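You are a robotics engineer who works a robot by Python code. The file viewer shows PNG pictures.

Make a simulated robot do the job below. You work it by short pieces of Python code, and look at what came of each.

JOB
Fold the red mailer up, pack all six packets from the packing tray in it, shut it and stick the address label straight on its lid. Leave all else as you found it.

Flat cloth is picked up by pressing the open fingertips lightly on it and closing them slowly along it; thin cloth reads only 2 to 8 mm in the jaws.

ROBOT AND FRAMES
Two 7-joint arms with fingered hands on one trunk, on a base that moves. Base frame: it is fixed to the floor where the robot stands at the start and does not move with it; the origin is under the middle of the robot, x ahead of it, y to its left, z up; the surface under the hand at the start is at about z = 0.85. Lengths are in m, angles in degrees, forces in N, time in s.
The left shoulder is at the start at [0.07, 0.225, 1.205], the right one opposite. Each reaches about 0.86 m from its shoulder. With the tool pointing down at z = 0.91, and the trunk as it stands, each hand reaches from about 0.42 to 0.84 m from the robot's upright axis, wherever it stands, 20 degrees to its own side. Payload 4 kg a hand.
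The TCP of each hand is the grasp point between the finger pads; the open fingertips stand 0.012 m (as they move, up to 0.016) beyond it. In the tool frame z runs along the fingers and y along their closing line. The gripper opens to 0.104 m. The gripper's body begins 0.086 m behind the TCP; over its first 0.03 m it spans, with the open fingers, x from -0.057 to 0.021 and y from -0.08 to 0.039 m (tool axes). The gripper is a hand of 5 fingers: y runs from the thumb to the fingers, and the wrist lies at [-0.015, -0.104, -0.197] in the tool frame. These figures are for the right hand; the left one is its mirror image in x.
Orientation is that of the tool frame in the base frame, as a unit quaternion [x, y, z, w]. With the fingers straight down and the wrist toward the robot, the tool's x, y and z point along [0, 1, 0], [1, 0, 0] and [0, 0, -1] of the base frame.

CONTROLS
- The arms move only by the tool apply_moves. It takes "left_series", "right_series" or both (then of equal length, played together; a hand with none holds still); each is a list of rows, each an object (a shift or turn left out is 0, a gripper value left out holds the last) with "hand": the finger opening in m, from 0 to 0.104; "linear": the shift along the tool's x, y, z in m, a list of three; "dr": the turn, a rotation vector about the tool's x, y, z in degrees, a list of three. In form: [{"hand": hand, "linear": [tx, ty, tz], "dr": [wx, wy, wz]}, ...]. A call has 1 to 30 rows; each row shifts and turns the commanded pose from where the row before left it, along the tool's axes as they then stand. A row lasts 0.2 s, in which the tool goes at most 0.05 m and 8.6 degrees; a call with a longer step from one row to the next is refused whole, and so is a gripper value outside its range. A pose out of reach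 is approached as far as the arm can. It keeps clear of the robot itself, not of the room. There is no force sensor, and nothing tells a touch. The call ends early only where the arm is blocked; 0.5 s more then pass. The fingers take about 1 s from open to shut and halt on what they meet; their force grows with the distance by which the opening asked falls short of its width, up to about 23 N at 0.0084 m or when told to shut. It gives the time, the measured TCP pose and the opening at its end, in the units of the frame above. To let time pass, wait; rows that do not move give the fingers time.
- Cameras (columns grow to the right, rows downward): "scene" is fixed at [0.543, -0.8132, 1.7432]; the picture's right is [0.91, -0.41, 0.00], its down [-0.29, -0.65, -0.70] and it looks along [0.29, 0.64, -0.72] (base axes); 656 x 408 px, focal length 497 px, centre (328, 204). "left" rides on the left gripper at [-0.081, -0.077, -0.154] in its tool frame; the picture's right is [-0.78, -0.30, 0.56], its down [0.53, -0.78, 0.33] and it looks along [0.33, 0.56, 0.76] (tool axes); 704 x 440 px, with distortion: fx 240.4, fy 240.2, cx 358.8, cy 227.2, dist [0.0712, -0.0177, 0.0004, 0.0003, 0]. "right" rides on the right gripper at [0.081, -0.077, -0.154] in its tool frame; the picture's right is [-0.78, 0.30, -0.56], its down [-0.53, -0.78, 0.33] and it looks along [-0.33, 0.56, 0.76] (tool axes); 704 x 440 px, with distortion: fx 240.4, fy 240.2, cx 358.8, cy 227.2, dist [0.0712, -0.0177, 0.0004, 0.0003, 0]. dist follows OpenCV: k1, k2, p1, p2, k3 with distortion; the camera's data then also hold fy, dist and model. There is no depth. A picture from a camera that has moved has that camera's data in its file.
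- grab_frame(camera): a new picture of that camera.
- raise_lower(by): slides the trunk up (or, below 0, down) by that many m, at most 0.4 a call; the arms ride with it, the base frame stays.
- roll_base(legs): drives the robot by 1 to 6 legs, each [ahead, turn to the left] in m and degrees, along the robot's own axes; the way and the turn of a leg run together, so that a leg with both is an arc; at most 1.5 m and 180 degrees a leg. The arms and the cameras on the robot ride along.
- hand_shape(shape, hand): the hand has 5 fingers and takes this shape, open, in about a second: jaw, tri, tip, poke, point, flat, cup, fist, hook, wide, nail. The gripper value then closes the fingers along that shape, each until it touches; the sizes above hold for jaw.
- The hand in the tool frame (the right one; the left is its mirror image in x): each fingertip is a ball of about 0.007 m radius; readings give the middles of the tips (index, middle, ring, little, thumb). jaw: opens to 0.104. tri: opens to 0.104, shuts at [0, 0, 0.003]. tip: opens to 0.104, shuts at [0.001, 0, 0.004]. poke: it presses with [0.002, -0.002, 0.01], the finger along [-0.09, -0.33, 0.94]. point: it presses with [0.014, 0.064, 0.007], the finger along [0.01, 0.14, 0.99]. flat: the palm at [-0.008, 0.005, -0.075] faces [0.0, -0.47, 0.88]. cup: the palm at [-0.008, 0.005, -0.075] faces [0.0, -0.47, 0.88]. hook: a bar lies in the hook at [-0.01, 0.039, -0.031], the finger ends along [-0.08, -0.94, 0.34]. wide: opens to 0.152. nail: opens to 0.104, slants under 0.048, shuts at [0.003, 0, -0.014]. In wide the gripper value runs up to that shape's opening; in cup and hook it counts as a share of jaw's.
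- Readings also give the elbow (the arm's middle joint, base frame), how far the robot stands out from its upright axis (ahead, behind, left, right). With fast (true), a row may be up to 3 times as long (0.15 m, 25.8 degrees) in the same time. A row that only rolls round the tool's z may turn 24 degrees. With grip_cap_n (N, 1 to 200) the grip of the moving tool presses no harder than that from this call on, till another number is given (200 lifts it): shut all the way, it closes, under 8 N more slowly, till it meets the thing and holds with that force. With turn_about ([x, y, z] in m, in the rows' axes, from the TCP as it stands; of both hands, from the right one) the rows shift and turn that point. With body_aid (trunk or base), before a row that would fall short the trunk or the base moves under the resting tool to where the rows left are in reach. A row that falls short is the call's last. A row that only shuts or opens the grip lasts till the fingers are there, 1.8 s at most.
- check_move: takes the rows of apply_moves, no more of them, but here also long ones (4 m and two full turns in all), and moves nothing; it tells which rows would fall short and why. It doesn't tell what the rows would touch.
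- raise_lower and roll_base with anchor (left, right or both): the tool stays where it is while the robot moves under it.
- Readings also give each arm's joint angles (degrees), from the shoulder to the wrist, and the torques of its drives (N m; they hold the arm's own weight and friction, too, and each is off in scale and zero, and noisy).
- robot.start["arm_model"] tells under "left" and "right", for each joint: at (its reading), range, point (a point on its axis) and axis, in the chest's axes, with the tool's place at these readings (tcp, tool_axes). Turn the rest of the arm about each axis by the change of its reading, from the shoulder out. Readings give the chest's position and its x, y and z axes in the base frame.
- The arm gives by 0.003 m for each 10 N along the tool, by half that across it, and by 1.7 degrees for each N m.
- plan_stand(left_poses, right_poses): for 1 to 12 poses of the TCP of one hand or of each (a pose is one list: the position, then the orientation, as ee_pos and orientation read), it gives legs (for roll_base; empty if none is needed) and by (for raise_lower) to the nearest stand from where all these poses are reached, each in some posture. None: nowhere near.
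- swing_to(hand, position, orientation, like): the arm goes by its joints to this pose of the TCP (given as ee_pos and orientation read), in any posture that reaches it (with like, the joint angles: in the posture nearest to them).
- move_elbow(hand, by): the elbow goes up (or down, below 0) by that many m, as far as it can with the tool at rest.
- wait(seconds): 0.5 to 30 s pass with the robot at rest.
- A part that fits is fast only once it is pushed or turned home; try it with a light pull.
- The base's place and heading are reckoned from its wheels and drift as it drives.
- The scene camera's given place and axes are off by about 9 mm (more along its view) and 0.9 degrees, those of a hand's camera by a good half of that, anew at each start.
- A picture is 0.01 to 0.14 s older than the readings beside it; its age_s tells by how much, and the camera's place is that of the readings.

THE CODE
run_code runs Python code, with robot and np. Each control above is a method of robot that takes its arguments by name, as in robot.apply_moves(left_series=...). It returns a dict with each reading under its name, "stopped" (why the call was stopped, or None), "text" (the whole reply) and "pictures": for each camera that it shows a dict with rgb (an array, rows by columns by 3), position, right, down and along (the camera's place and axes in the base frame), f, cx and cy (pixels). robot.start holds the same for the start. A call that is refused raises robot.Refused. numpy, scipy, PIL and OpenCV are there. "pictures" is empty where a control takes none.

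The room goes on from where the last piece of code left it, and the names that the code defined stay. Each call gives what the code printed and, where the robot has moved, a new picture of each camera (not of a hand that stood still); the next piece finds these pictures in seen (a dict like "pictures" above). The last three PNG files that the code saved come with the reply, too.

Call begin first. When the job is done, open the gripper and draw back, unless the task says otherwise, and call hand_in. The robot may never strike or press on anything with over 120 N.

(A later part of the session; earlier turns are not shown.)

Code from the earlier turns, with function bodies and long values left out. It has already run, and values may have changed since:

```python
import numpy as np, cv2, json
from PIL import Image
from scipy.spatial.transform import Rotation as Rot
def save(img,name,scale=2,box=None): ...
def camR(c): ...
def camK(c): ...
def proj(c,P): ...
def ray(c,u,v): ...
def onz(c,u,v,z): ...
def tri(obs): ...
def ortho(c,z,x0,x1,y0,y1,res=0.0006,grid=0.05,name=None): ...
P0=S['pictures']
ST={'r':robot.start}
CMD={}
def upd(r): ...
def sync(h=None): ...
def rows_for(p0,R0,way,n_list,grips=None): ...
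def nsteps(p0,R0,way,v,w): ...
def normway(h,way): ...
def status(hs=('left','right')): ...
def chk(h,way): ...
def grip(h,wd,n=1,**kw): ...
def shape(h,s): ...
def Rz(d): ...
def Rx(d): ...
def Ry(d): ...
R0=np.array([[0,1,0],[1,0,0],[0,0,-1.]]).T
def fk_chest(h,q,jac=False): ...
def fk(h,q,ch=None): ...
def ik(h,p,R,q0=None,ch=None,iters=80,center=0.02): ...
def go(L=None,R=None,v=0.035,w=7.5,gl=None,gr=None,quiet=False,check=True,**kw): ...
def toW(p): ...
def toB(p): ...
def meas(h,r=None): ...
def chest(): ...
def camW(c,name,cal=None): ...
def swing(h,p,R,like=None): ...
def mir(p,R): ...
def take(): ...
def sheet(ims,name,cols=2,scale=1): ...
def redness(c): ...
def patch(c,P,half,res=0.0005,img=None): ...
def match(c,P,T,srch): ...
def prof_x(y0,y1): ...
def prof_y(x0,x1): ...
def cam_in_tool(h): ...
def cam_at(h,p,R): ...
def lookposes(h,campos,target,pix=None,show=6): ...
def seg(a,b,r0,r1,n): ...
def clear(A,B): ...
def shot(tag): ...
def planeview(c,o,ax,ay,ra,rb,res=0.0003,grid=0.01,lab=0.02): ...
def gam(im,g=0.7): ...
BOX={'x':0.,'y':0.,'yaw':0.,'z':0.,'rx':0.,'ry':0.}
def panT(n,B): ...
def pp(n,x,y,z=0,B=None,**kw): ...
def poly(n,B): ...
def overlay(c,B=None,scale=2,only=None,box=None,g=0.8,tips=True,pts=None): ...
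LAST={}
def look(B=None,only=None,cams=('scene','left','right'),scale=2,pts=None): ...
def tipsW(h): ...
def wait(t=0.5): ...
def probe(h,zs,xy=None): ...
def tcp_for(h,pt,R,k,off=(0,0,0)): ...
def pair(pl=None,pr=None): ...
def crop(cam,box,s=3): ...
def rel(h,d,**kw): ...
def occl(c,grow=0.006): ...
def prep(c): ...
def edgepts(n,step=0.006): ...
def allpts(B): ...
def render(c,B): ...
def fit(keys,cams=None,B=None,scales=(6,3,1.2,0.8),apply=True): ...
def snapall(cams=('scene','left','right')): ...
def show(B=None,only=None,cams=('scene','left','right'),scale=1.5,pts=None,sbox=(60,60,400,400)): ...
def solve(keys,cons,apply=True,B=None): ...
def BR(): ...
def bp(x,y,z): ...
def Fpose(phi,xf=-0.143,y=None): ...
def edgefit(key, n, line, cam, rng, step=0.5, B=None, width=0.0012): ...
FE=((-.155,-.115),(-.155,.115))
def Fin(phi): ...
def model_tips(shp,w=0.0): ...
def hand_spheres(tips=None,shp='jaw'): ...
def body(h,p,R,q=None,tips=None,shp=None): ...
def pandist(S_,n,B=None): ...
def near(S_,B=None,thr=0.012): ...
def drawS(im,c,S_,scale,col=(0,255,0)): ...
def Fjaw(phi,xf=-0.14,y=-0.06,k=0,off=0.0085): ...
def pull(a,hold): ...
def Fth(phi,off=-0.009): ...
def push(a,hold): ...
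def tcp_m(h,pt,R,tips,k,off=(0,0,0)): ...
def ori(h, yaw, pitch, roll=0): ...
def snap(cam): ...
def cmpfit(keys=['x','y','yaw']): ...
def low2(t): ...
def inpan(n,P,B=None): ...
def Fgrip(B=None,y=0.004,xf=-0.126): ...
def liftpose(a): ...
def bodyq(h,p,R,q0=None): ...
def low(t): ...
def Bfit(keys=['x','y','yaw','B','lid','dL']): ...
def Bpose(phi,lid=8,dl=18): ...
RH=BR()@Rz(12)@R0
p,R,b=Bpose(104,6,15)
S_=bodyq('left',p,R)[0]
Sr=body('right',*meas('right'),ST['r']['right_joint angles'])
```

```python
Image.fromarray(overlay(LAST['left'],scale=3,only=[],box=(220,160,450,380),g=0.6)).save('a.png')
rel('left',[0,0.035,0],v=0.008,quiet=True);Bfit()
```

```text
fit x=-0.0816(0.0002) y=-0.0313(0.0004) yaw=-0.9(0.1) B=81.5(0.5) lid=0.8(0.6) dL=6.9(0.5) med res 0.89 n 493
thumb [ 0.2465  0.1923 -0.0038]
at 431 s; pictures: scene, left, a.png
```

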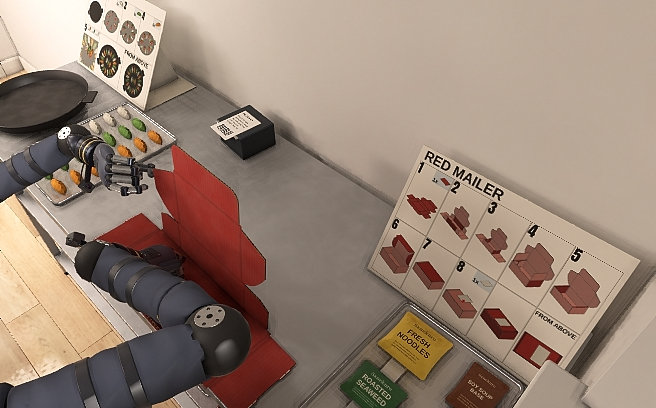

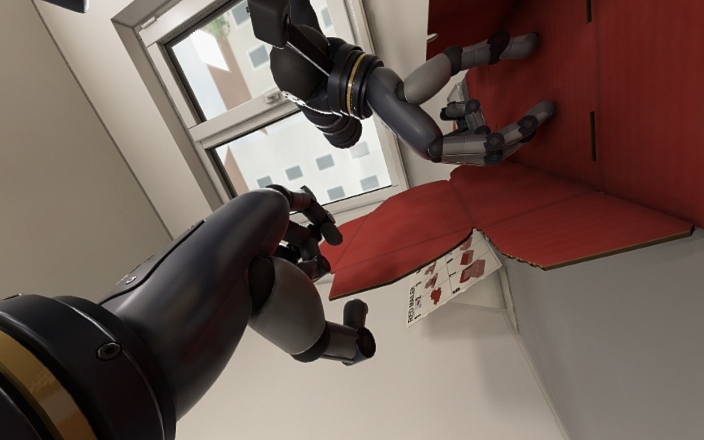

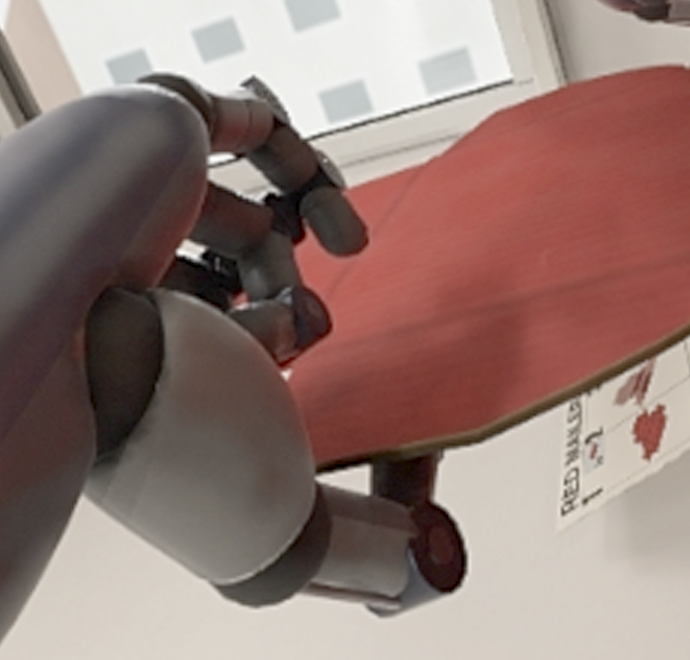

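```python
Bt=dict(BOX,x=-0.06,y=-0.03,yaw=0,B=118,lid=8,dL=15,F=86)
BOXs=dict(BOX);BOX.update(Bt)
p,R,b=Bpose(118,8,15);ql,e,ea,mg=ik('left',p,R,iters=30,center=0.003);Sl=body('left',p,R,ql);print(e,mg,np.round(ql),near(Sl,b))
tp=model_tips('tip',0.09)
for roll in [-25,-32,-40]:
  for x0 in [-0.005,0.01]:
    for yaw in [90]:
        R=Ry(roll)@ori('right',yaw,0);pt=bp(x0,0.05,0.860);p=tcp_m('right',pt,R,tp,0)
        q,e,ea,mg=ik('right',p,R,q0=[60,30,-70,80,90,-60,-40],iters=40);S_=body('right',p,R,q,tp,'tip')
        print(roll,x0,'%.3f %.0f'%(e,mg),np.round(q),near(S_,b),'%.3f'%clear(S_,Sl))
tp=model_tips('flat')
for pitch in [0,5]:
  for x0 in [0.035,0.045]:
        R=ori('right',0,pitch);p=tcp_m('right',bp(x0,0.02,0.859),R,tp,1)
        q,e,ea,mg=ik('right',p,R,iters=40);S_=body('right',p,R,q,tp,'flat')
        print('flat',pitch,x0,'%.3f %.0f'%(e,mg),np.round(q),near(S_,b),'%.3f'%clear(S_,Sl))
BOX.update(BOXs)
```

```text
2.9893669801409083e-16 5.156180183803286 [   3.   34.   -7.  120.  119.  -60. -167.] ['dL -1#72']
-25 -0.005 0.000 24 [ 59.  42. -72. 120.  59. -55. -24.] ['base 1#35', 'lid -20#0', 'tuck -30#0', 'dR -14#0', 'table 4#35'] 0.082
-25 0.01 0.000 27 [ 59.  41. -72. 117.  61. -54. -27.] ['base 1#35', 'B 7#58', 'lid -34#0', 'tuck -42#0', 'dR -27#0', 'table 4#35'] 0.087
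-32 -0.005 0.000 20 [ 56.  43. -73. 124.  48. -53. -22.] ['base 1#35', 'F 7#63', 'lid 2#0', 'tuck -7#0', 'dR 6#0', 'table 4#35'] 0.080
-32 0.01 0.000 23 [ 57.  42. -72. 121.  50. -52. -24.] ['base 1#35', 'lid -13#0', 'tuck -19#0', 'dR -9#0', 'table 4#35'] 0.086
-40 -0.005 0.000 17 [ 52.  44. -73. 127.  35. -52. -20.] ['base 1#35', 'F -7#63', 'table 4#35'] 0.081
-40 0.01 0.000 20 [ 53.  43. -72. 124.  37. -50. -22.] ['base 1#35', 'F 3#6', 'lid 10#16', 'tuck 9#0', 'table 4#35'] 0.085
flat 0 0.035 0.000 18 [  80.   20. -103.  126.   37.  -94.  108.] ['base 0#44', 'F -18#65', 'table 3#44'] 0.034
flat 0 0.045 0.000 20 [  80.   20. -102.  124.   37.  -93.  107.] ['base 0#44', 'F -14#64', 'tuck 11#77', 'table 3#44'] 0.027
flat 5 0.035 0.000 20 [  84.   20. -102.  124.   46.  -91.  107.] ['base 0#44', 'F -8#65', 'tuck -3#77', 'table 3#44'] 0.028
flat 5 0.045 0.000 21 [  83.   21. -102.  123.   46.  -90.  105.] ['base 0#44', 'F -2#64', 'tuck -7#77', 'table 3#44'] 0.021
at 431 s; pictures: none, as the robot has not moved
```

```python
rel('left',[0,0.02,0],quiet=True)
rel('right',[0,0,0.02],quiet=True);go(R=([-0.13,-0.03,1.0],None),quiet=True)
shape('right','tip');grip('right',0.09)
RH=BR()@Ry(-37)@ori('right',90,0);ph=tcp_for('right',bp(0.003,0.05,0.8595),RH,0)
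lean=BR()@np.array([-np.sin(np.radians(25)),0,np.cos(np.radians(25))])
way=[(ph+lean*0.14+[0,-0.02,0],RH),(ph+lean*0.06,RH),(ph+[0,0,0.012],RH)]
Sl=body('left',*meas('left'),ST['r']['left_joint angles'])
def pathcheck(h,way,B=None,other=None,n=5,thr=0.012):
    way=normway(h,way);p0,Ra=CMD[h];q=None
    for p1,Rb in way:
        for t in np.linspace(0,1,n+1)[1:]:
            p=p0+(p1-p0)*t;R=Ra@Rot.from_rotvec(Rot.from_matrix(Ra.T@Rb).as_rotvec()*t).as_matrix()
            q,e,ea,mg=ik(h,p,R,q0=q,iters=15,center=0.002);S_=body(h,p,R,q);nr=near(S_,B,thr);cl=clear(S_,other) if other is not None else 1
            if nr or e>0.001 or cl<0.015 or mg<3: print('  t%.1f'%t,np.round(p,3),'ik %.3f %.0f'%(e,mg),nr,'%.3f'%cl)
        p0,Ra=p1,Rb
pathcheck('right',way,other=Sl);chk('right',way)
```

```text
right tip [[-0.0001, 0.0554, 0.0026], [-0.0089, -0.0034, -0.045], [-0.0246, -0.0065, -0.0562], [-0.0376, -0.0084, -0.0614], [0.0001, -0.0594, 0.002]] 0.0957 None
  t0.4 [-0.134 -0.039  0.996] ik 0.000 2 [] 0.137
  t0.6 [-0.136 -0.044  0.994] ik 0.006 0 [] 0.139
  t0.8 [-0.138 -0.048  0.992] ik 0.017 0 [] 0.146
  t1.0 [-0.14  -0.053  0.99 ] ik 0.019 0 [] 0.157
  t0.2 [-0.133 -0.049  0.976] ik 0.008 0 [] 0.156
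  t0.4 [-0.126 -0.045  0.961] ik 0.000 1 [] 0.157
  t0.6 [-0.12  -0.041  0.947] ik 0.000 3 [] 0.158
  t1.0 [-0.081 -0.034  0.875] ik 0.000 14 ['F 10#63'] 0.157
right hand would fall short: row 1 (row 1: joint 4 at its end (1 is at the shoulder); short by 0.012 m and 35.0 degrees; another posture of the arm reaches the last pose; with body_aid the robot looks for a place from which the rows are in reach)
right fingertips at the last pose, as now bent (base frame): [[0.5, -0.091, 0.872], [0.499, -0.152, 0.918], [0.507, -0.153, 0.934], [0.513, -0.152, 0.946], [0.538, -0.189, 0.872]]
at 436 s; pictures: scene, right, left
```

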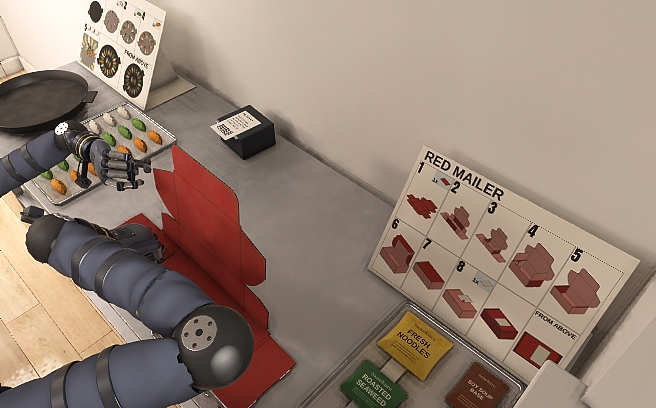

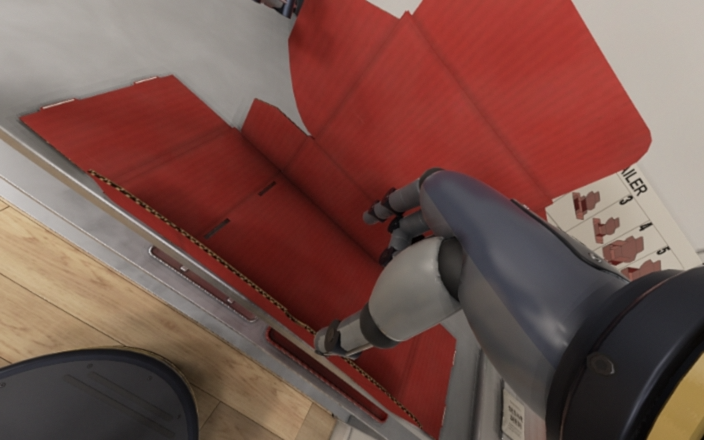

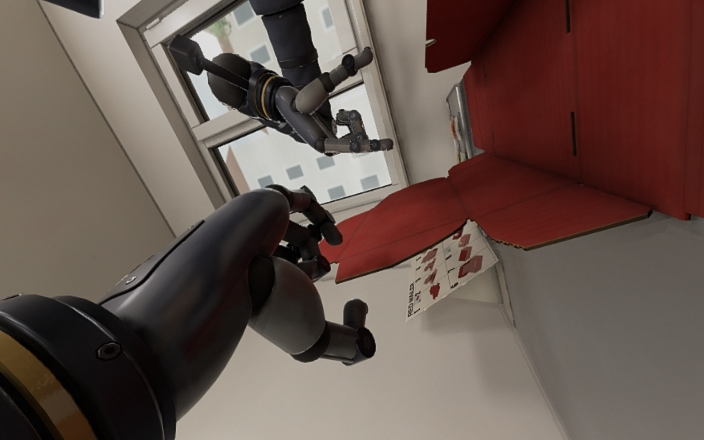

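```python
r=upd(robot.raise_lower(by=0.07,anchor='both'));wait();sync()
way=[(bp(-0.015,-0.005,0.99),BR()@Ry(-10)@ori('right',90,0)),(ph+lean*0.05+[0.004,0,0],BR()@Ry(-32)@ori('right',90,0)),(ph+[0,0,0.012],RH)]
pathcheck('right',way,other=Sl);go(R=way,v=0.02)
go(R=(ph+[0,0,-0.007],RH),v=0.004);wait();print(tipsW('right')[[0,4]],ST['r']['right_joint torques'])
snapall();fit(['x','y','yaw','B','lid','dL'],scales=(6,3,1))
def Bpose(phi,lid=8,dl=15,yy=0.157):
    b=dict(BOX,B=phi,lid=lid,dL=dl);R=BR()@Ry(-0.9*(min(phi,90)-5)-0.5*max(phi-90,0))@ori('left',86,-45)
    return tcp_for('left',pp('dL',0.247,yy,-0.008,B=b),R,4),R,b
p,R,b=Bpose(118);S_,e,mg=bodyq('left',p,R);print(e,mg,near(S_,b))
```

```text
t1.0 [-0.081 -0.034  0.875] ik 0.000 20 ['F 10#63'] 0.157
right pos [-0.0815 -0.0339  0.875 ] err mm [-0.8 -0.1 -0.4] ang 0.3 w 0.0894 tip q [73.1, 43.2, -107.6, 123.8, 17.1, -38.5, 11.5]
right pos [-0.0838 -0.0333  0.8615] err mm [-3.1  0.5  5.1] ang 0.3 w 0.0899 tip q [71.7, 42.7, -108.3, 122.6, 14.1, -37.9, 13.1]
[[-0.0798  0.0189  0.86  ]
 [-0.0823 -0.087   0.8598]] [9.86, 0.04, 2.5, 0.37, 0.25, -0.02, 0.06]
fit x=-0.0828(0.0001) y=-0.0302(0.0004) yaw=-1.0(0.1) B=79.0(0.4) lid=3.7(0.5) dL=7.5(0.5) med res 0.70 n 596
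1.105520055183936e-05 0.5 ['dL -1#72']
at 444 s; pictures: scene, right
```

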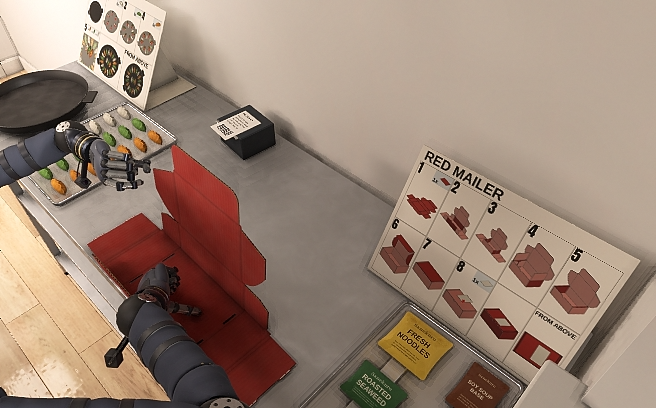

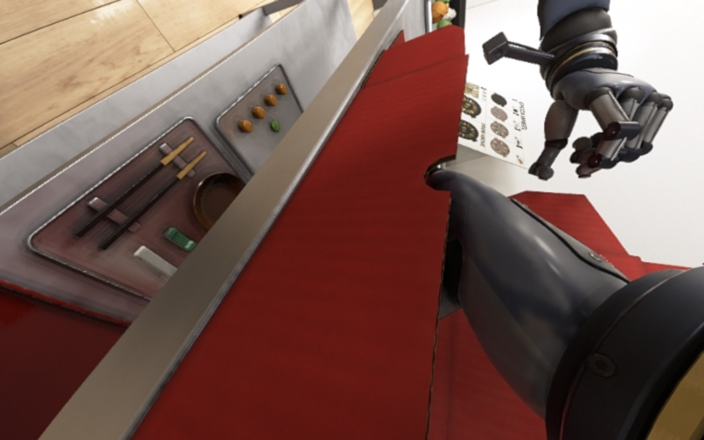

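```python
w1=[Bpose(78,2,5,0.195)[:2],Bpose(77,2,5,0.158)[:2]];w2=[Bpose(a_)[:2] for a_ in [85,95,105,112,118]]
chk('left',w1+w2)
go(L=w1,v=0.01,quiet=True);BOX.update(B=80);Bfit()
go(L=w2,v=0.008,quiet=True);wait(2);BOX.update(B=117,lid=8,dL=15);Bfit()
print(near(body('right',*meas('right'),ST['r']['right_joint angles'])));status()
go(L=[Bpose(105,4,10)[:2],Bpose(92,1,7)[:2],Bpose(88,1,7,0.2)[:2]],v=0.01,quiet=True);BOX.update(B=90,lid=1,dL=8);Bfit();show(cams=('scene','left'))
```

```text
every row is in reach
left fingertips at the last pose, as now bent (base frame): [[0.415, -0.058, 0.994], [0.398, -0.013, 1.001], [0.391, -0.006, 1.016], [0.386, -0.002, 1.027], [0.438, -0.002, 0.992]]
fit x=-0.0825(0.0001) y=-0.0327(0.0004) yaw=-1.0(0.1) B=81.0(0.4) lid=1.0(0.5) dL=7.1(0.4) med res 0.76 n 522
thumb [ 0.2463  0.158  -0.0193]
fit x=-0.0854(0.0002) y=-0.0315(0.0006) yaw=-1.1(0.1) B=116.6(0.6) lid=9.2(0.9) dL=13.9(0.7) med res 2.05 n 589
thumb [ 0.2488  0.1585 -0.0076]
['base -2#35', 'F 0#6', 'lid 11#0', 'tuck 8#0', 'table 1#35']
left pos [-0.1111  0.0958  0.9963] err mm [-0.9 -0.   1.5] ang 0.3 w 0.046 nail q [-4.5, 34.1, -8.5, 117.2, 120.5, -59.8, -166.8]
right pos [-0.0812 -0.0326  0.8594] err mm [-0.6  1.2  3. ] ang 0.5 w 0.09 tip q [71.7, 42.7, -108.3, 122.4, 14.0, -37.4, 12.9]
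fit x=-0.0855(0.0002) y=-0.0312(0.0004) yaw=-1.0(0.1) B=89.8(0.4) lid=5.8(0.6) dL=8.0(0.4) med res 0.78 n 578
thumb [ 0.2476  0.1969 -0.0207]
at 458 s; pictures: scene, left, a.png, b.png
```

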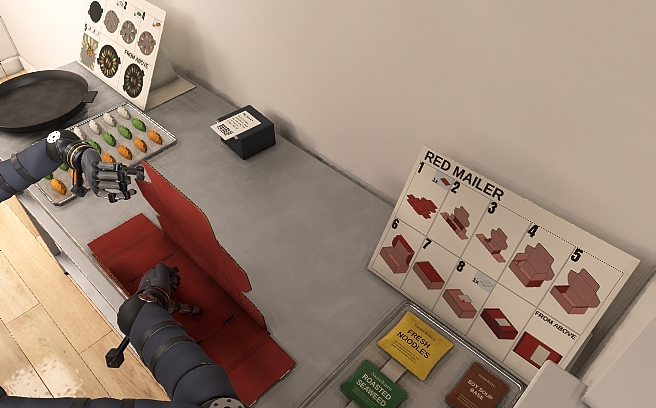

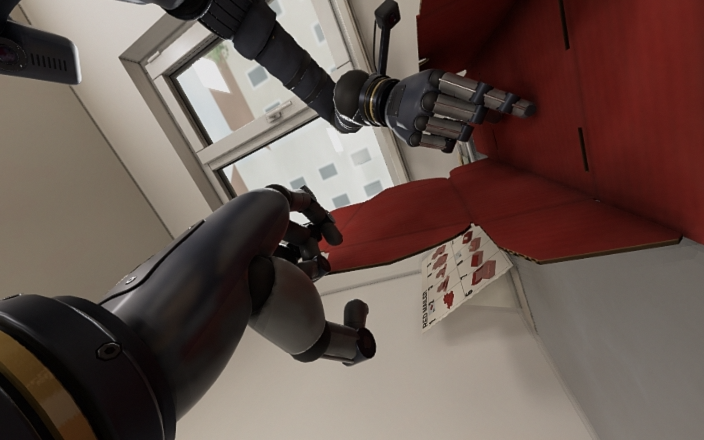

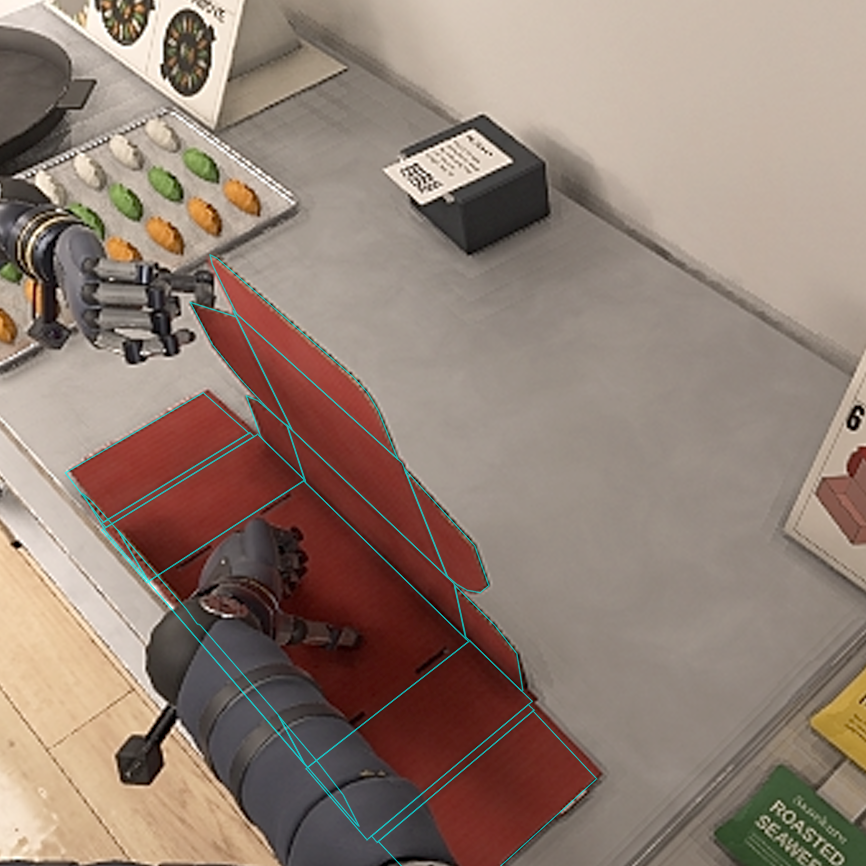

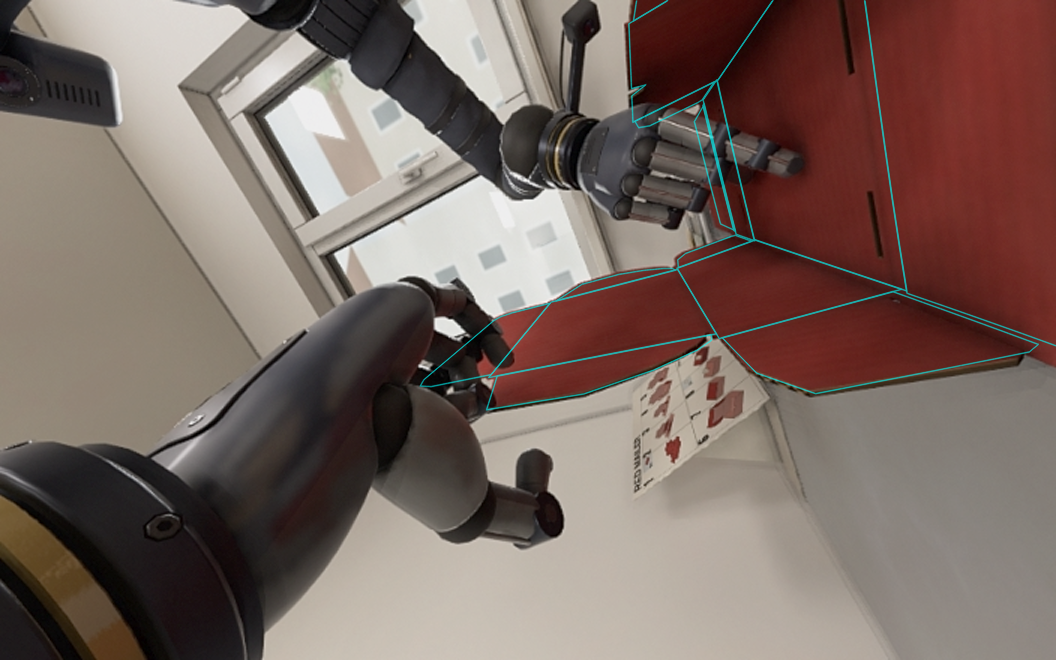

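```python
rel('left',[0,0.04,0],quiet=True)
go(L=([-0.06,0.24,1.02],ori('left',75,-30)),quiet=True);shape('left','point')
rel('right',[0,0,0.012],quiet=True,v=0.01);ph=tcp_for('right',bp(0.003,0.03,0.8595),RH,0);go(R=(ph+[0,0,0.008],RH),quiet=True,v=0.01);go(R=(ph+[0,0,-0.006],RH),v=0.004,quiet=True)
wait();snapall();fit(['x','y','yaw','B','lid','dL','F'],scales=(6,3,1));print([edgefit('F','F',FE,c_,(60,130)) for c_ in ['left']])
def earpose(h,n,a,r=0.056,zt=0.045,yaw=None,pitch=-32,off=0.0085,B=None):
    s_=1 if n[-1]=='L' else -1;f=-1 if n[1]=='F' else 1;b=dict(B or BOX);b[n]=a
    if yaw is None: yaw=np.interp(a,[0,60,120],[88,70,58]) if f>0 else np.interp(a,[0,60,120],[50,70,85])
    R=BR()@ori(h,yaw,pitch)
    return tcp_for(h,pp(n,f*(0.0768+zt),s_*(0.115+r),-off,B=b),R,0),R,b
Sr=body('right',*meas('right'),ST['r']['right_joint angles'])
for n in ['eBL','eFL']:
  q=None
  for a_ in [0,20,45,70,90,105,122]:
    p,R,b=earpose('left',n,a_,B=dict(BOX,eBL=90));q,e,ea,mg=ik('left',p,R,q0=q,iters=25,center=0.003);S_=body('left',p,R,q)
    print(n,a_,'%.3f %.0f'%(e,mg),near(S_,b),'clear %.3f'%clear(S_,Sr),near(Sr,b)[1:])
show(cams=('left',))
```

```text
left point [[-0.0141, 0.0663, -0.0017], [0.0098, -0.007, -0.0546], [0.025, -0.0099, -0.0568], [0.0374, -0.0109, -0.0611], [-0.0186, 0.0327, -0.0269]] 0.0 None
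fit x=-0.0825(0.0002) y=-0.0318(0.0003) yaw=-1.1(0.1) B=91.8(0.4) lid=3.6(0.5) dL=9.7(0.8) F=83.2(0.3) med res 0.72 n 824
[(np.float64(86.0), 0.148, 0.029)]
eBL 0 0.000 37 ['eBL 0#34'] clear 0.153 ['F 3#6', 'table 4#72']
eBL 20 0.000 46 ['eBL 0#35'] clear 0.143 ['F 3#6', 'table 4#72']
eBL 45 0.000 49 ['eBL 0#35'] clear 0.126 ['F 3#6', 'table 4#72']
eBL 70 0.000 43 ['eBL 0#35'] clear 0.105 ['F 3#6', 'table 4#72']
eBL 90 0.000 37 ['eBL 0#35'] clear 0.086 ['F 3#6', 'table 4#72']
eBL 105 0.000 34 ['eBL 0#35'] clear 0.072 ['F 3#6', 'table 4#72']
eBL 122 0.000 32 ['eBL 0#35'] clear 0.060 ['F 3#6', 'table 4#72']
eFL 0 0.000 15 ['eFL 0#35'] clear 0.148 ['F 3#6', 'table 4#72']
eFL 20 0.000 21 ['eFL 0#35'] clear 0.142 ['F 3#6', 'table 4#72']
eFL 45 0.000 28 ['eFL 0#35'] clear 0.126 ['F 3#6', 'table 4#72']
eFL 70 0.000 35 ['eFL 0#35'] clear 0.105 ['F 3#6', 'table 4#72']
eFL 90 0.000 39 ['eFL 0#35'] clear 0.087 ['F 3#6', 'table 4#72']
eFL 105 0.000 41 ['eFL 0#35'] clear 0.073 ['F 3#6', 'table 4#72']
eFL 122 0.000 43 ['eFL 0#35'] clear 0.058 ['F 3#6', 'table 4#72']
at 466 s; pictures: scene, right, left, a.png
```

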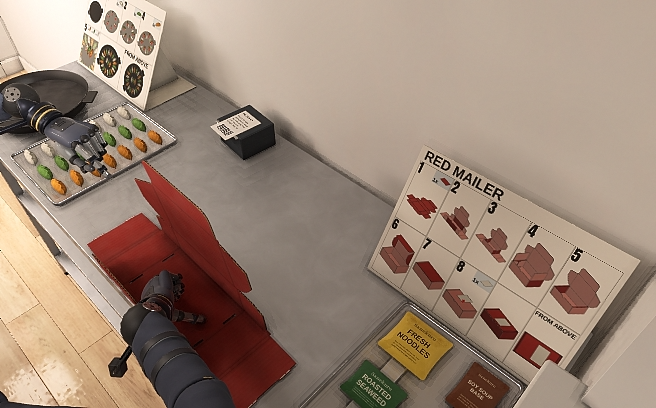

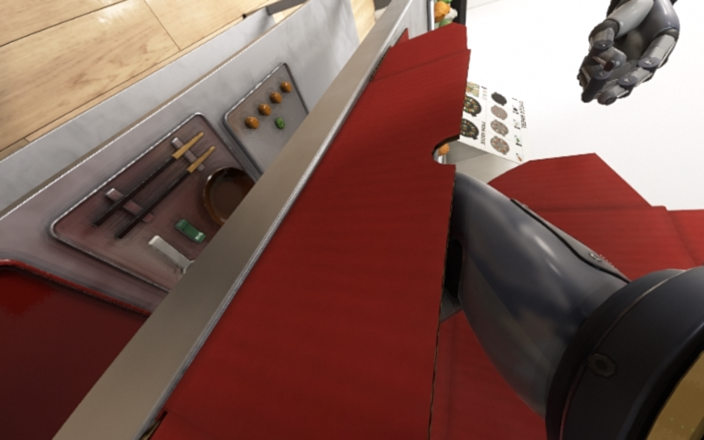

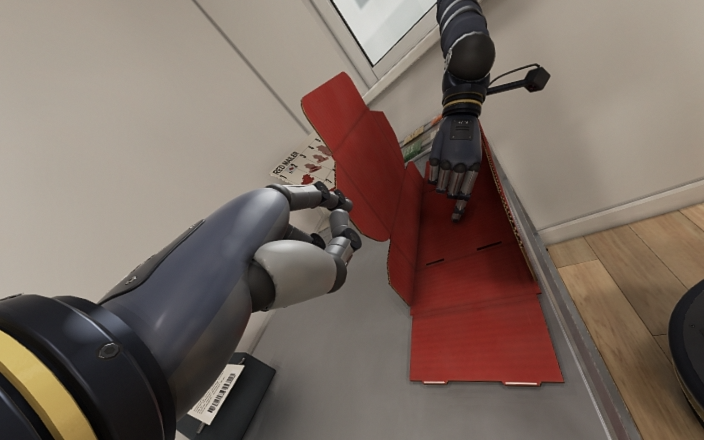

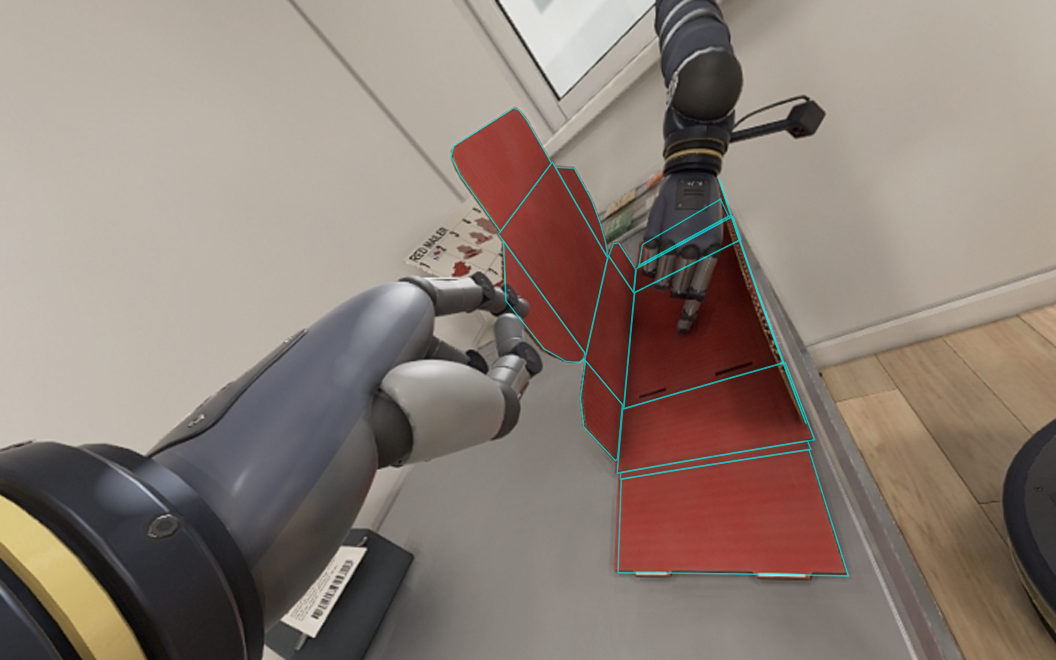

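```python
BOX['F']=86
def fold_ear(h,n,amax,a0=0,approach=True):
    K=h[0].upper();p,R,b=earpose(h,n,a0,off=0.016);out=R@np.array([0,1,0.]);out[2]=0;out/=np.linalg.norm(out)
    if approach:
        way=[(p-out*0.04+[0,0,0.03],R),(p-out*0.035,R),(p,R)];pathcheck(h,way,thr=0.004);go(**{K:way},v=0.025,quiet=True)
    go(**{K:[earpose(h,n,a_)[:2] for a_ in list(range(a0+5,amax-5,15))+[amax]]},v=0.008,quiet=True);wait(1.5)
    snapall();BOX[n]=amax;Image.fromarray(overlay(LAST[h],scale=1.5)).save('a.png')
    go(**{K:[earpose(h,n,a_)[:2] for a_ in [amax-15,amax-30]]+[earpose(h,n,75,off=0.016)[:2]]},v=0.01,quiet=True);wait(1)
    snapall();BOX[n]=90;Image.fromarray(overlay(LAST[h],scale=1.5)).save('b.png')
fold_ear('left','eBL',121)
```

```text
at 479 s; pictures: scene, left, a.png, b.png
```

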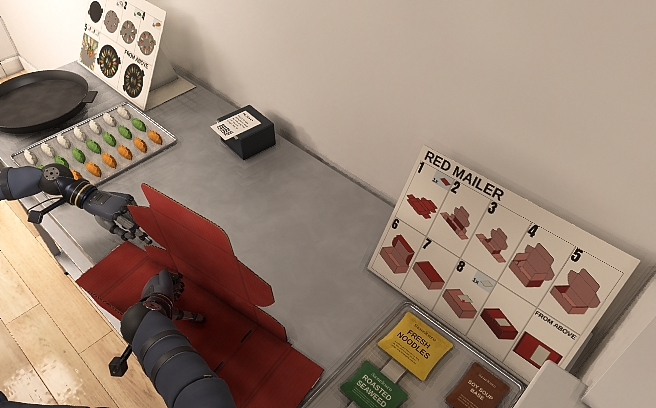

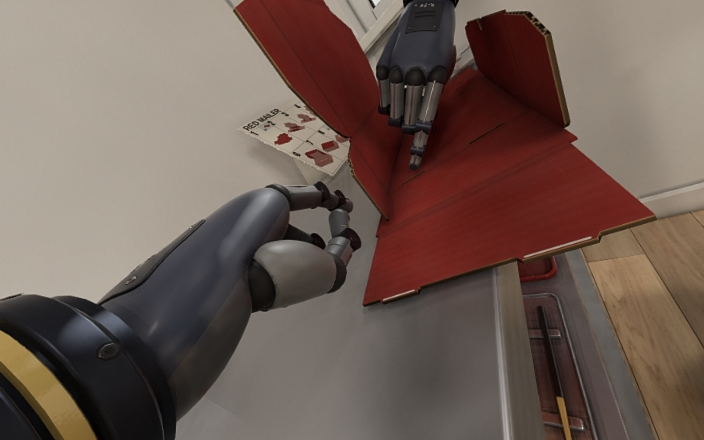

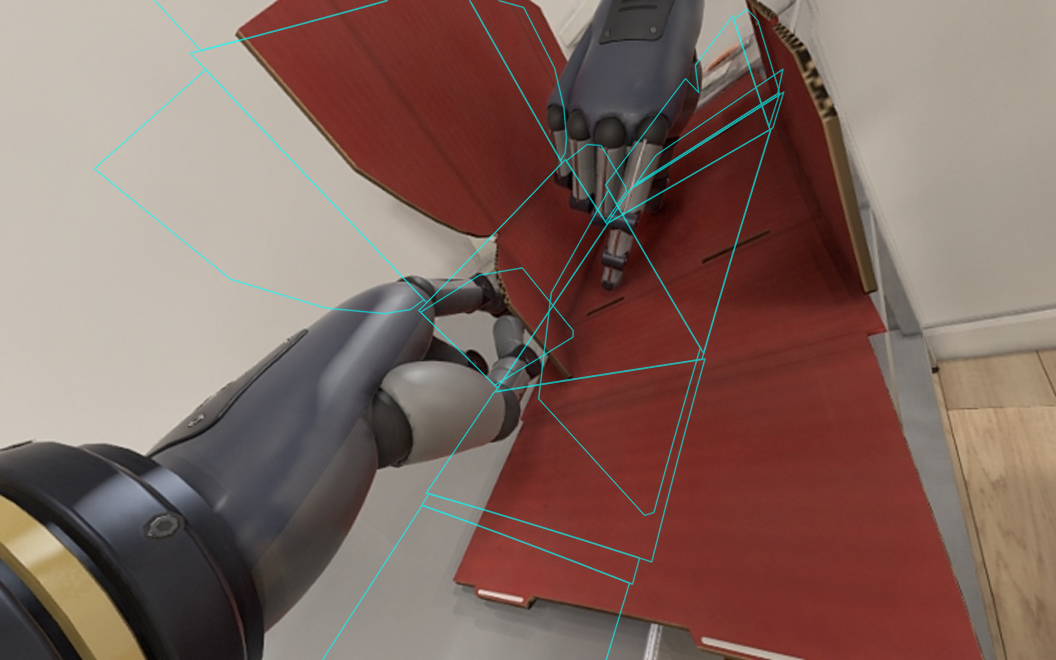

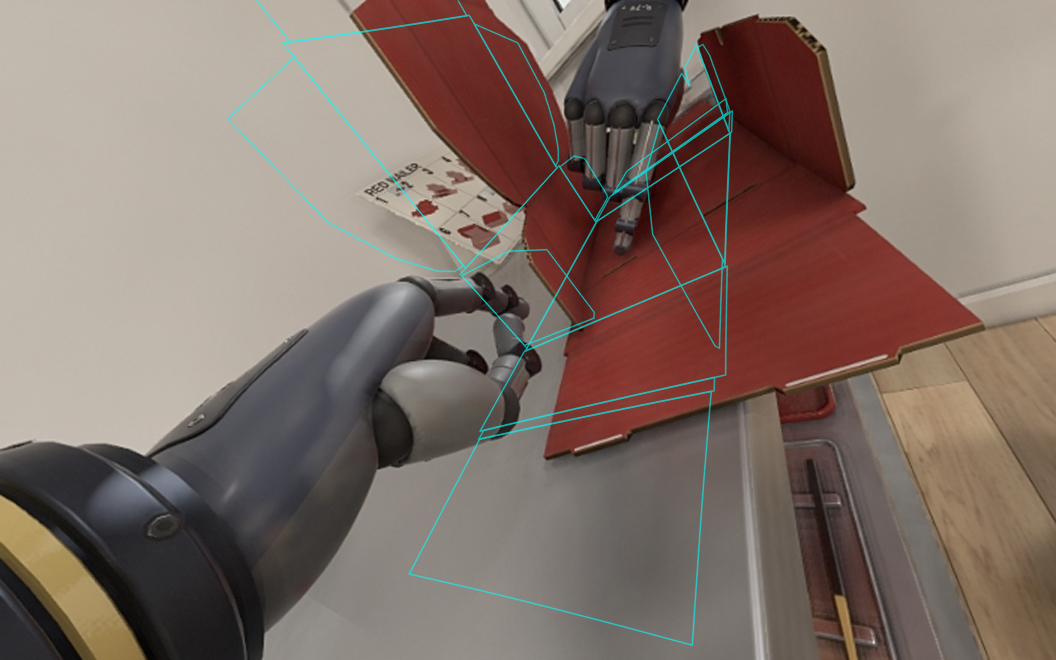

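```python
BOX.update(yaw=15,x=-0.09,y=-0.045,eBL=15)
fit(['x','y','yaw'],cams=['scene'],scales=(25,12,6,3,1))
fit(['x','y','yaw','B','lid','eBL','F','z','ry','rx'],scales=(12,6,3,1));show();status();print(ST['r']['right_joint torques'],[inpan('base',t) for t in tipsW('right')[[0,4]]])
```

```text
fit x=-0.1012(0.0004) y=-0.0946(0.0008) yaw=9.4(0.1) med res 0.81 n 218
fit x=-0.1036(0.0002) y=-0.0949(0.0004) yaw=9.0(0.1) B=90.9(0.4) lid=3.5(0.5) eBL=11.5(1.0) F=84.8(0.3) z=0.0004(0.0002) ry=-0.2(0.1) rx=-0.0(0.1) med res 0.73 n 562
left pos [-0.0628  0.1686  0.8626] err mm [-1.9  1.5  1. ] ang 0.2 w 0.0962 point q [12.8, 53.6, -32.9, 102.8, 115.4, -38.9, -73.0]
right pos [-0.0855 -0.0528  0.8621] err mm [-0.6  1.1  4.9] ang 0.6 w 0.0902 tip q [72.0, 46.4, -108.9, 124.1, 14.2, -35.8, 11.0]
[8.61, 0.5, 1.22, -0.15, 0.51, -0.05, 0.23] [array([0.0355, 0.0898, 0.0079]), array([ 0.0172, -0.0136,  0.0092])]
at 479 s; pictures: a.png, b.png, c.png
```

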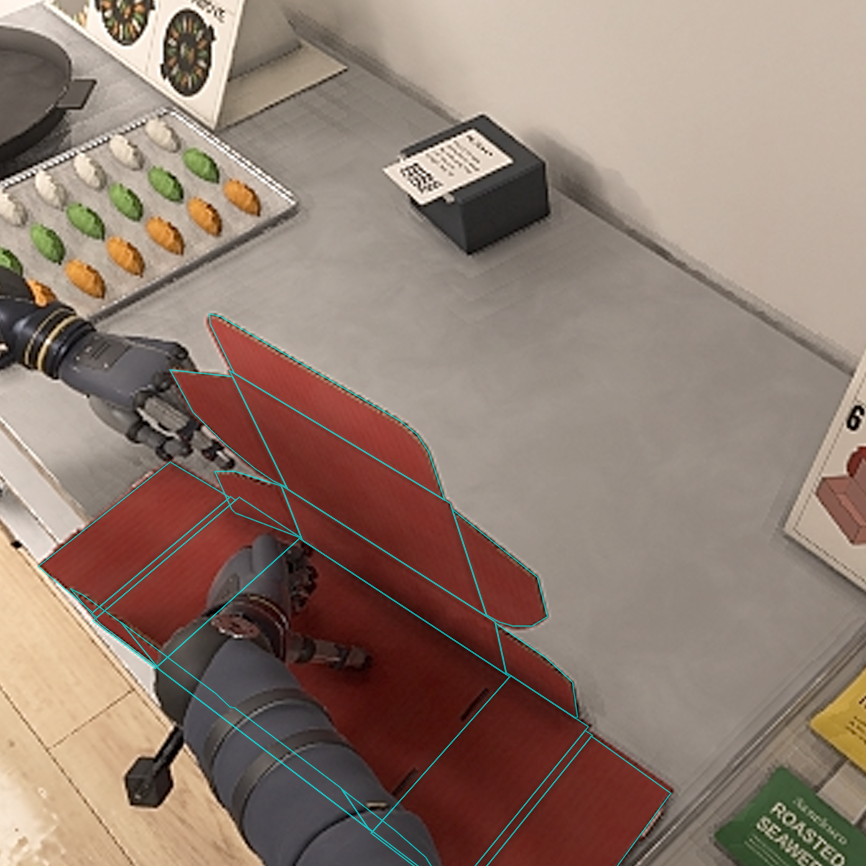

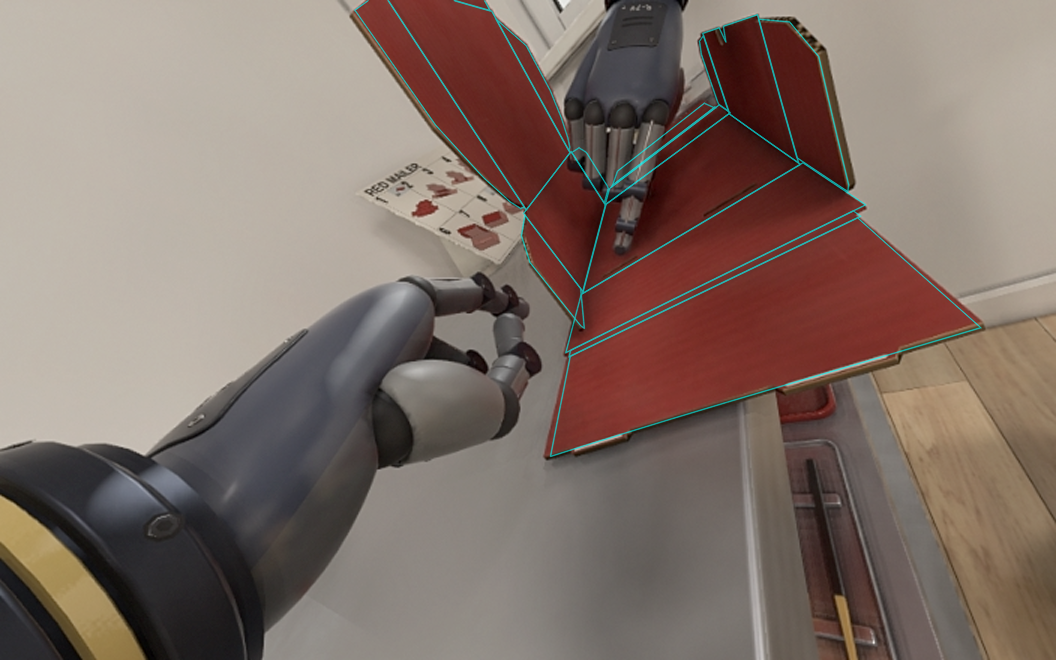

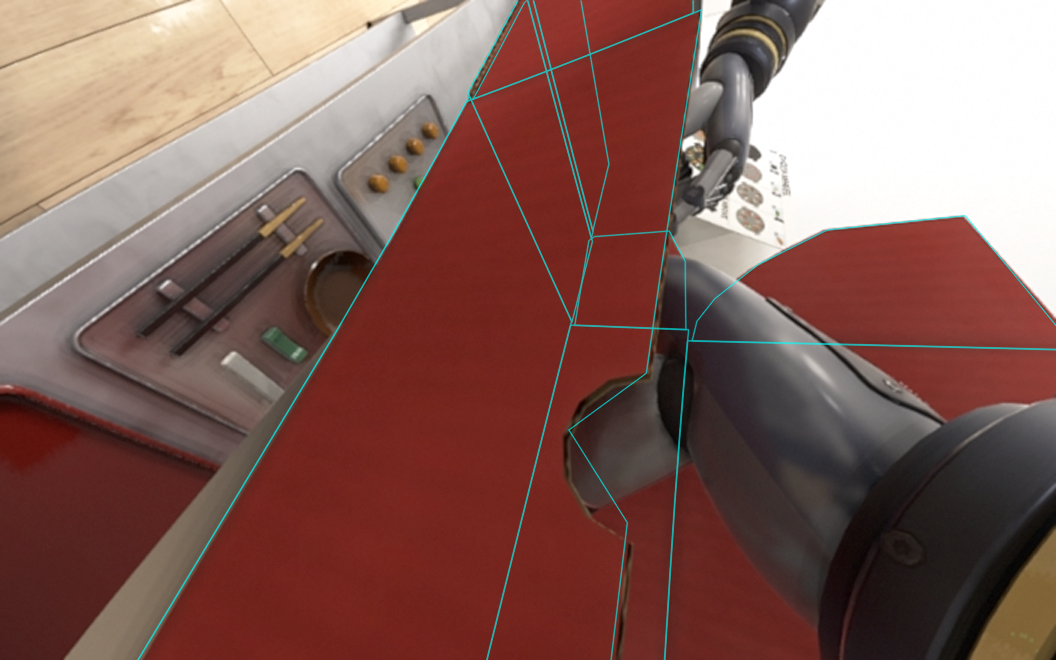

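```python
A=P0['scene']['rgb'].astype(np.float32).mean(-1);Bq=LAST['scene']['rgb'].astype(np.float32).mean(-1)
def shift(box,A=A,Bq=None):
    Bq=LAST['scene']['rgb'].astype(np.float32).mean(-1) if Bq is None else Bq
    T=A[box[1]:box[3],box[0]:box[2]];I=Bq[box[1]-8:min(box[3]+8,408),box[0]-8:box[2]+8];m=cv2.matchTemplate(I,T,cv2.TM_CCOEFF_NORMED);_,mx,_,l=cv2.minMaxLoc(m);return l[0]-8,l[1]-8,round(mx,2)
print('tray',shift((385,300,460,380)),shift((440,360,515,398)),'card',shift((400,160,560,290)))
print(pp('IR',0.07,-0.279),pp('IR',-0.07,-0.279))
rel('left',[0,0.06,0.08],quiet=True)
way=[(CMD['right'][0]+[0,0,0.015],None),(bp(-0.0,0.03,0.99),BR()@Ry(-12)@ori('right',85,0)),(bp(-0.06,0.0,1.0),BR()@R0)]
pathcheck('right',way,thr=0.004);go(R=way,v=0.02,quiet=True)
shape('right','tri');grip('right',0.04);snapall();fit(['x','y','yaw','F'])
p,R=Fgrip();pathcheck('right',[(p+[0,0,0.06],R),(p,R)],thr=0.003);chk('right',[(p+[0,0,0.06],R),(p,R)])
```

```text
tray (0, 0, 0.79) (0, 0, 0.97) card (0, 0, 0.98)
[ 0.0093 -0.3594  0.8513] [-0.129  -0.3814  0.8508]
  t0.2 [-0.085 -0.054  0.86 ] ik 0.000 20 ['base -2#35', 'table 1#35'] 1.000
  t0.4 [-0.085 -0.054  0.863] ik 0.000 20 ['base 1#35'] 1.000
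  t0.6 [-0.141 -0.089  0.996] ik 0.000 2 [] 1.000
  t0.8 [-0.152 -0.096  0.998] ik 0.014 0 [] 1.000
  t1.0 [-0.163 -0.104  1.   ] ik 0.027 0 [] 1.000
Traceback (most recent call last):
  File "code76", line 10, in <module>
    pathcheck('right',way,thr=0.004);go(R=way,v=0.02,quiet=True)
                                     ~~^^^^^^^^^^^^^^^^^^^^^^^^^
  File "code7", line 13, in go
    raise RuntimeError('CHECK: '+t['text'])
RuntimeError: CHECK: right hand would fall short: row 3 (row 3: joint 4 at its end (1 is at the shoulder); short by 0.021 m and 25.0 degrees; the last pose is in reach with the trunk moved by 0.1 m; with body_aid the robot looks for a place from which the rows are in reach)
right fingertips at the last pose, as now bent (base frame): [[0.513, -0.213, 0.996], [0.471, -0.25, 1.047], [0.476, -0.265, 1.055], [0.481, -0.276, 1.061], [0.425, -0.268, 0.997]]
at 481 s; pictures: scene, left
```

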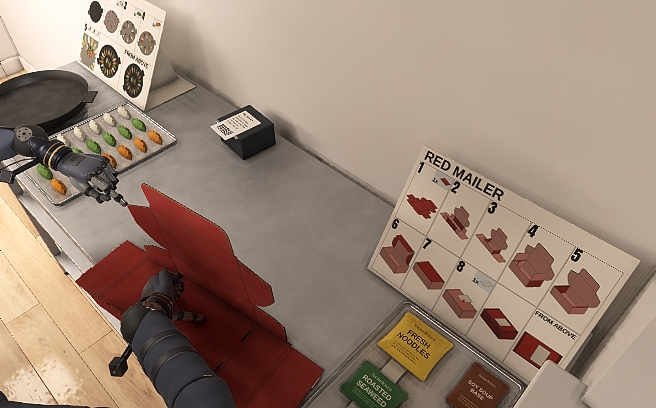

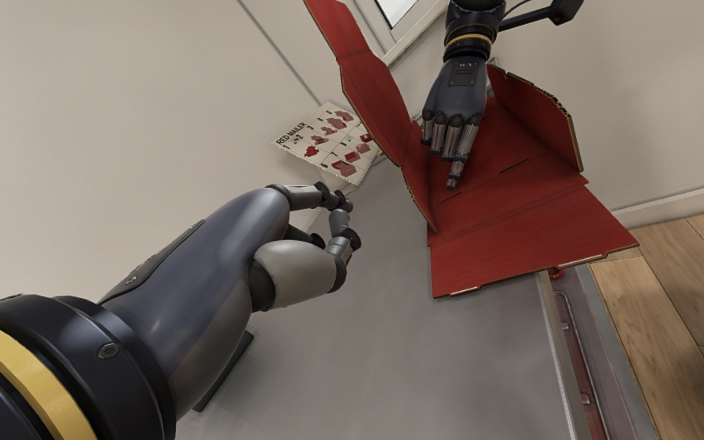

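```python
way=[(CMD['right'][0]+[0,0,0.015],None),(bp(-0.0,0.03,0.99),BR()@Ry(-12)@ori('right',85,0)),([-0.1,-0.28,1.02],ori('right',70,-10))]
go(R=way,v=0.02,quiet=True)
shape('left','tri');grip('left',0.04);snapall();fit(['x','y','yaw','F'])
p,R=Fgrip(y=0.03);R=R@Rz(10)
Sr=body('right',*meas('right'),ST['r']['right_joint angles'])
p,R=Fgrip(y=0.03)
way=[([-0.17,0.1,1.0],ori('left',20,0)),(p+[0,0,0.07],R),(p,R)]
pathcheck('left',way,other=Sr,thr=0.003);go(L=way,v=0.025)
grip('left',0.0);wait();print(ST['r']['left_fingertips'])
Bt=dict(BOX,x=-0.025,y=0.0,yaw=0,F=88);Bm=dict(BOX,x=-0.09,y=-0.06,yaw=7,F=87)
go(L=[(Fgrip(b,y=0.03)[0]+[0,0,0.002],Fgrip(b,y=0.03)[1]) for b in (Bm,Bt)],v=0.01,w=2);wait()
snapall();BOX.update(Bt);fit(['x','y','yaw'],scales=(15,6,3,1));fit(['x','y','yaw','B','lid','eBL'])
```

```text
left tri [[-0.0092, 0.0596, 0.0024], [0.0077, 0.0527, 0.0042], [0.0244, -0.0073, -0.0566], [0.0354, -0.009, -0.0633], [-0.0008, -0.0549, 0.0033]] 0.0961 None
fit x=-0.1034(0.0001) y=-0.0950(0.0003) yaw=9.0(0.1) F=86.0(0.3) med res 0.69 n 857
  t0.6 [-0.126  0.151  0.977] ik 0.000 2 [] 0.330
  t0.8 [-0.148  0.125  0.988] ik 0.025 0 [] 0.295
  t1.0 [-0.17  0.1   1.  ] ik 0.024 0 [] 0.243
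  t0.2 [-0.174  0.064  0.994] ik 0.010 0 [] 0.208
  t0.4 [-0.177  0.029  0.988] ik 0.009 0 [] 0.179
  t0.6 [-0.181 -0.007  0.982] ik 0.005 0 [] 0.156
  t0.8 [-0.184 -0.042  0.976] ik 0.001 0 [] 0.141
  t1.0 [-0.188 -0.078  0.97 ] ik 0.000 0 [] 0.108
  t0.2 [-0.188 -0.078  0.956] ik 0.000 2 [] 0.112
Traceback (most recent call last):
  File "code77", line 9, in <module>
    pathcheck('left',way,other=Sr,thr=0.003);go(L=way,v=0.025)
                                             ~~^^^^^^^^^^^^^^^
  File "code7", line 13, in go
    raise RuntimeError('CHECK: '+t['text'])
RuntimeError: CHECK: left hand would fall short: row 1, 2, 3 (row 1: joint 4 at its end (1 is at the shoulder); short by 0.062 m and 19.0 degrees; another posture of the arm reaches the last pose; with body_aid the robot looks for a place from which the rows are in reach)
left fingertips at the last pose, as now bent (base frame): [[0.464, -0.219, 0.897], [0.455, -0.204, 0.897], [0.414, -0.21, 0.954], [0.407, -0.202, 0.961], [0.413, -0.24, 0.894]]
at 488 s; pictures: scene, right, left
```

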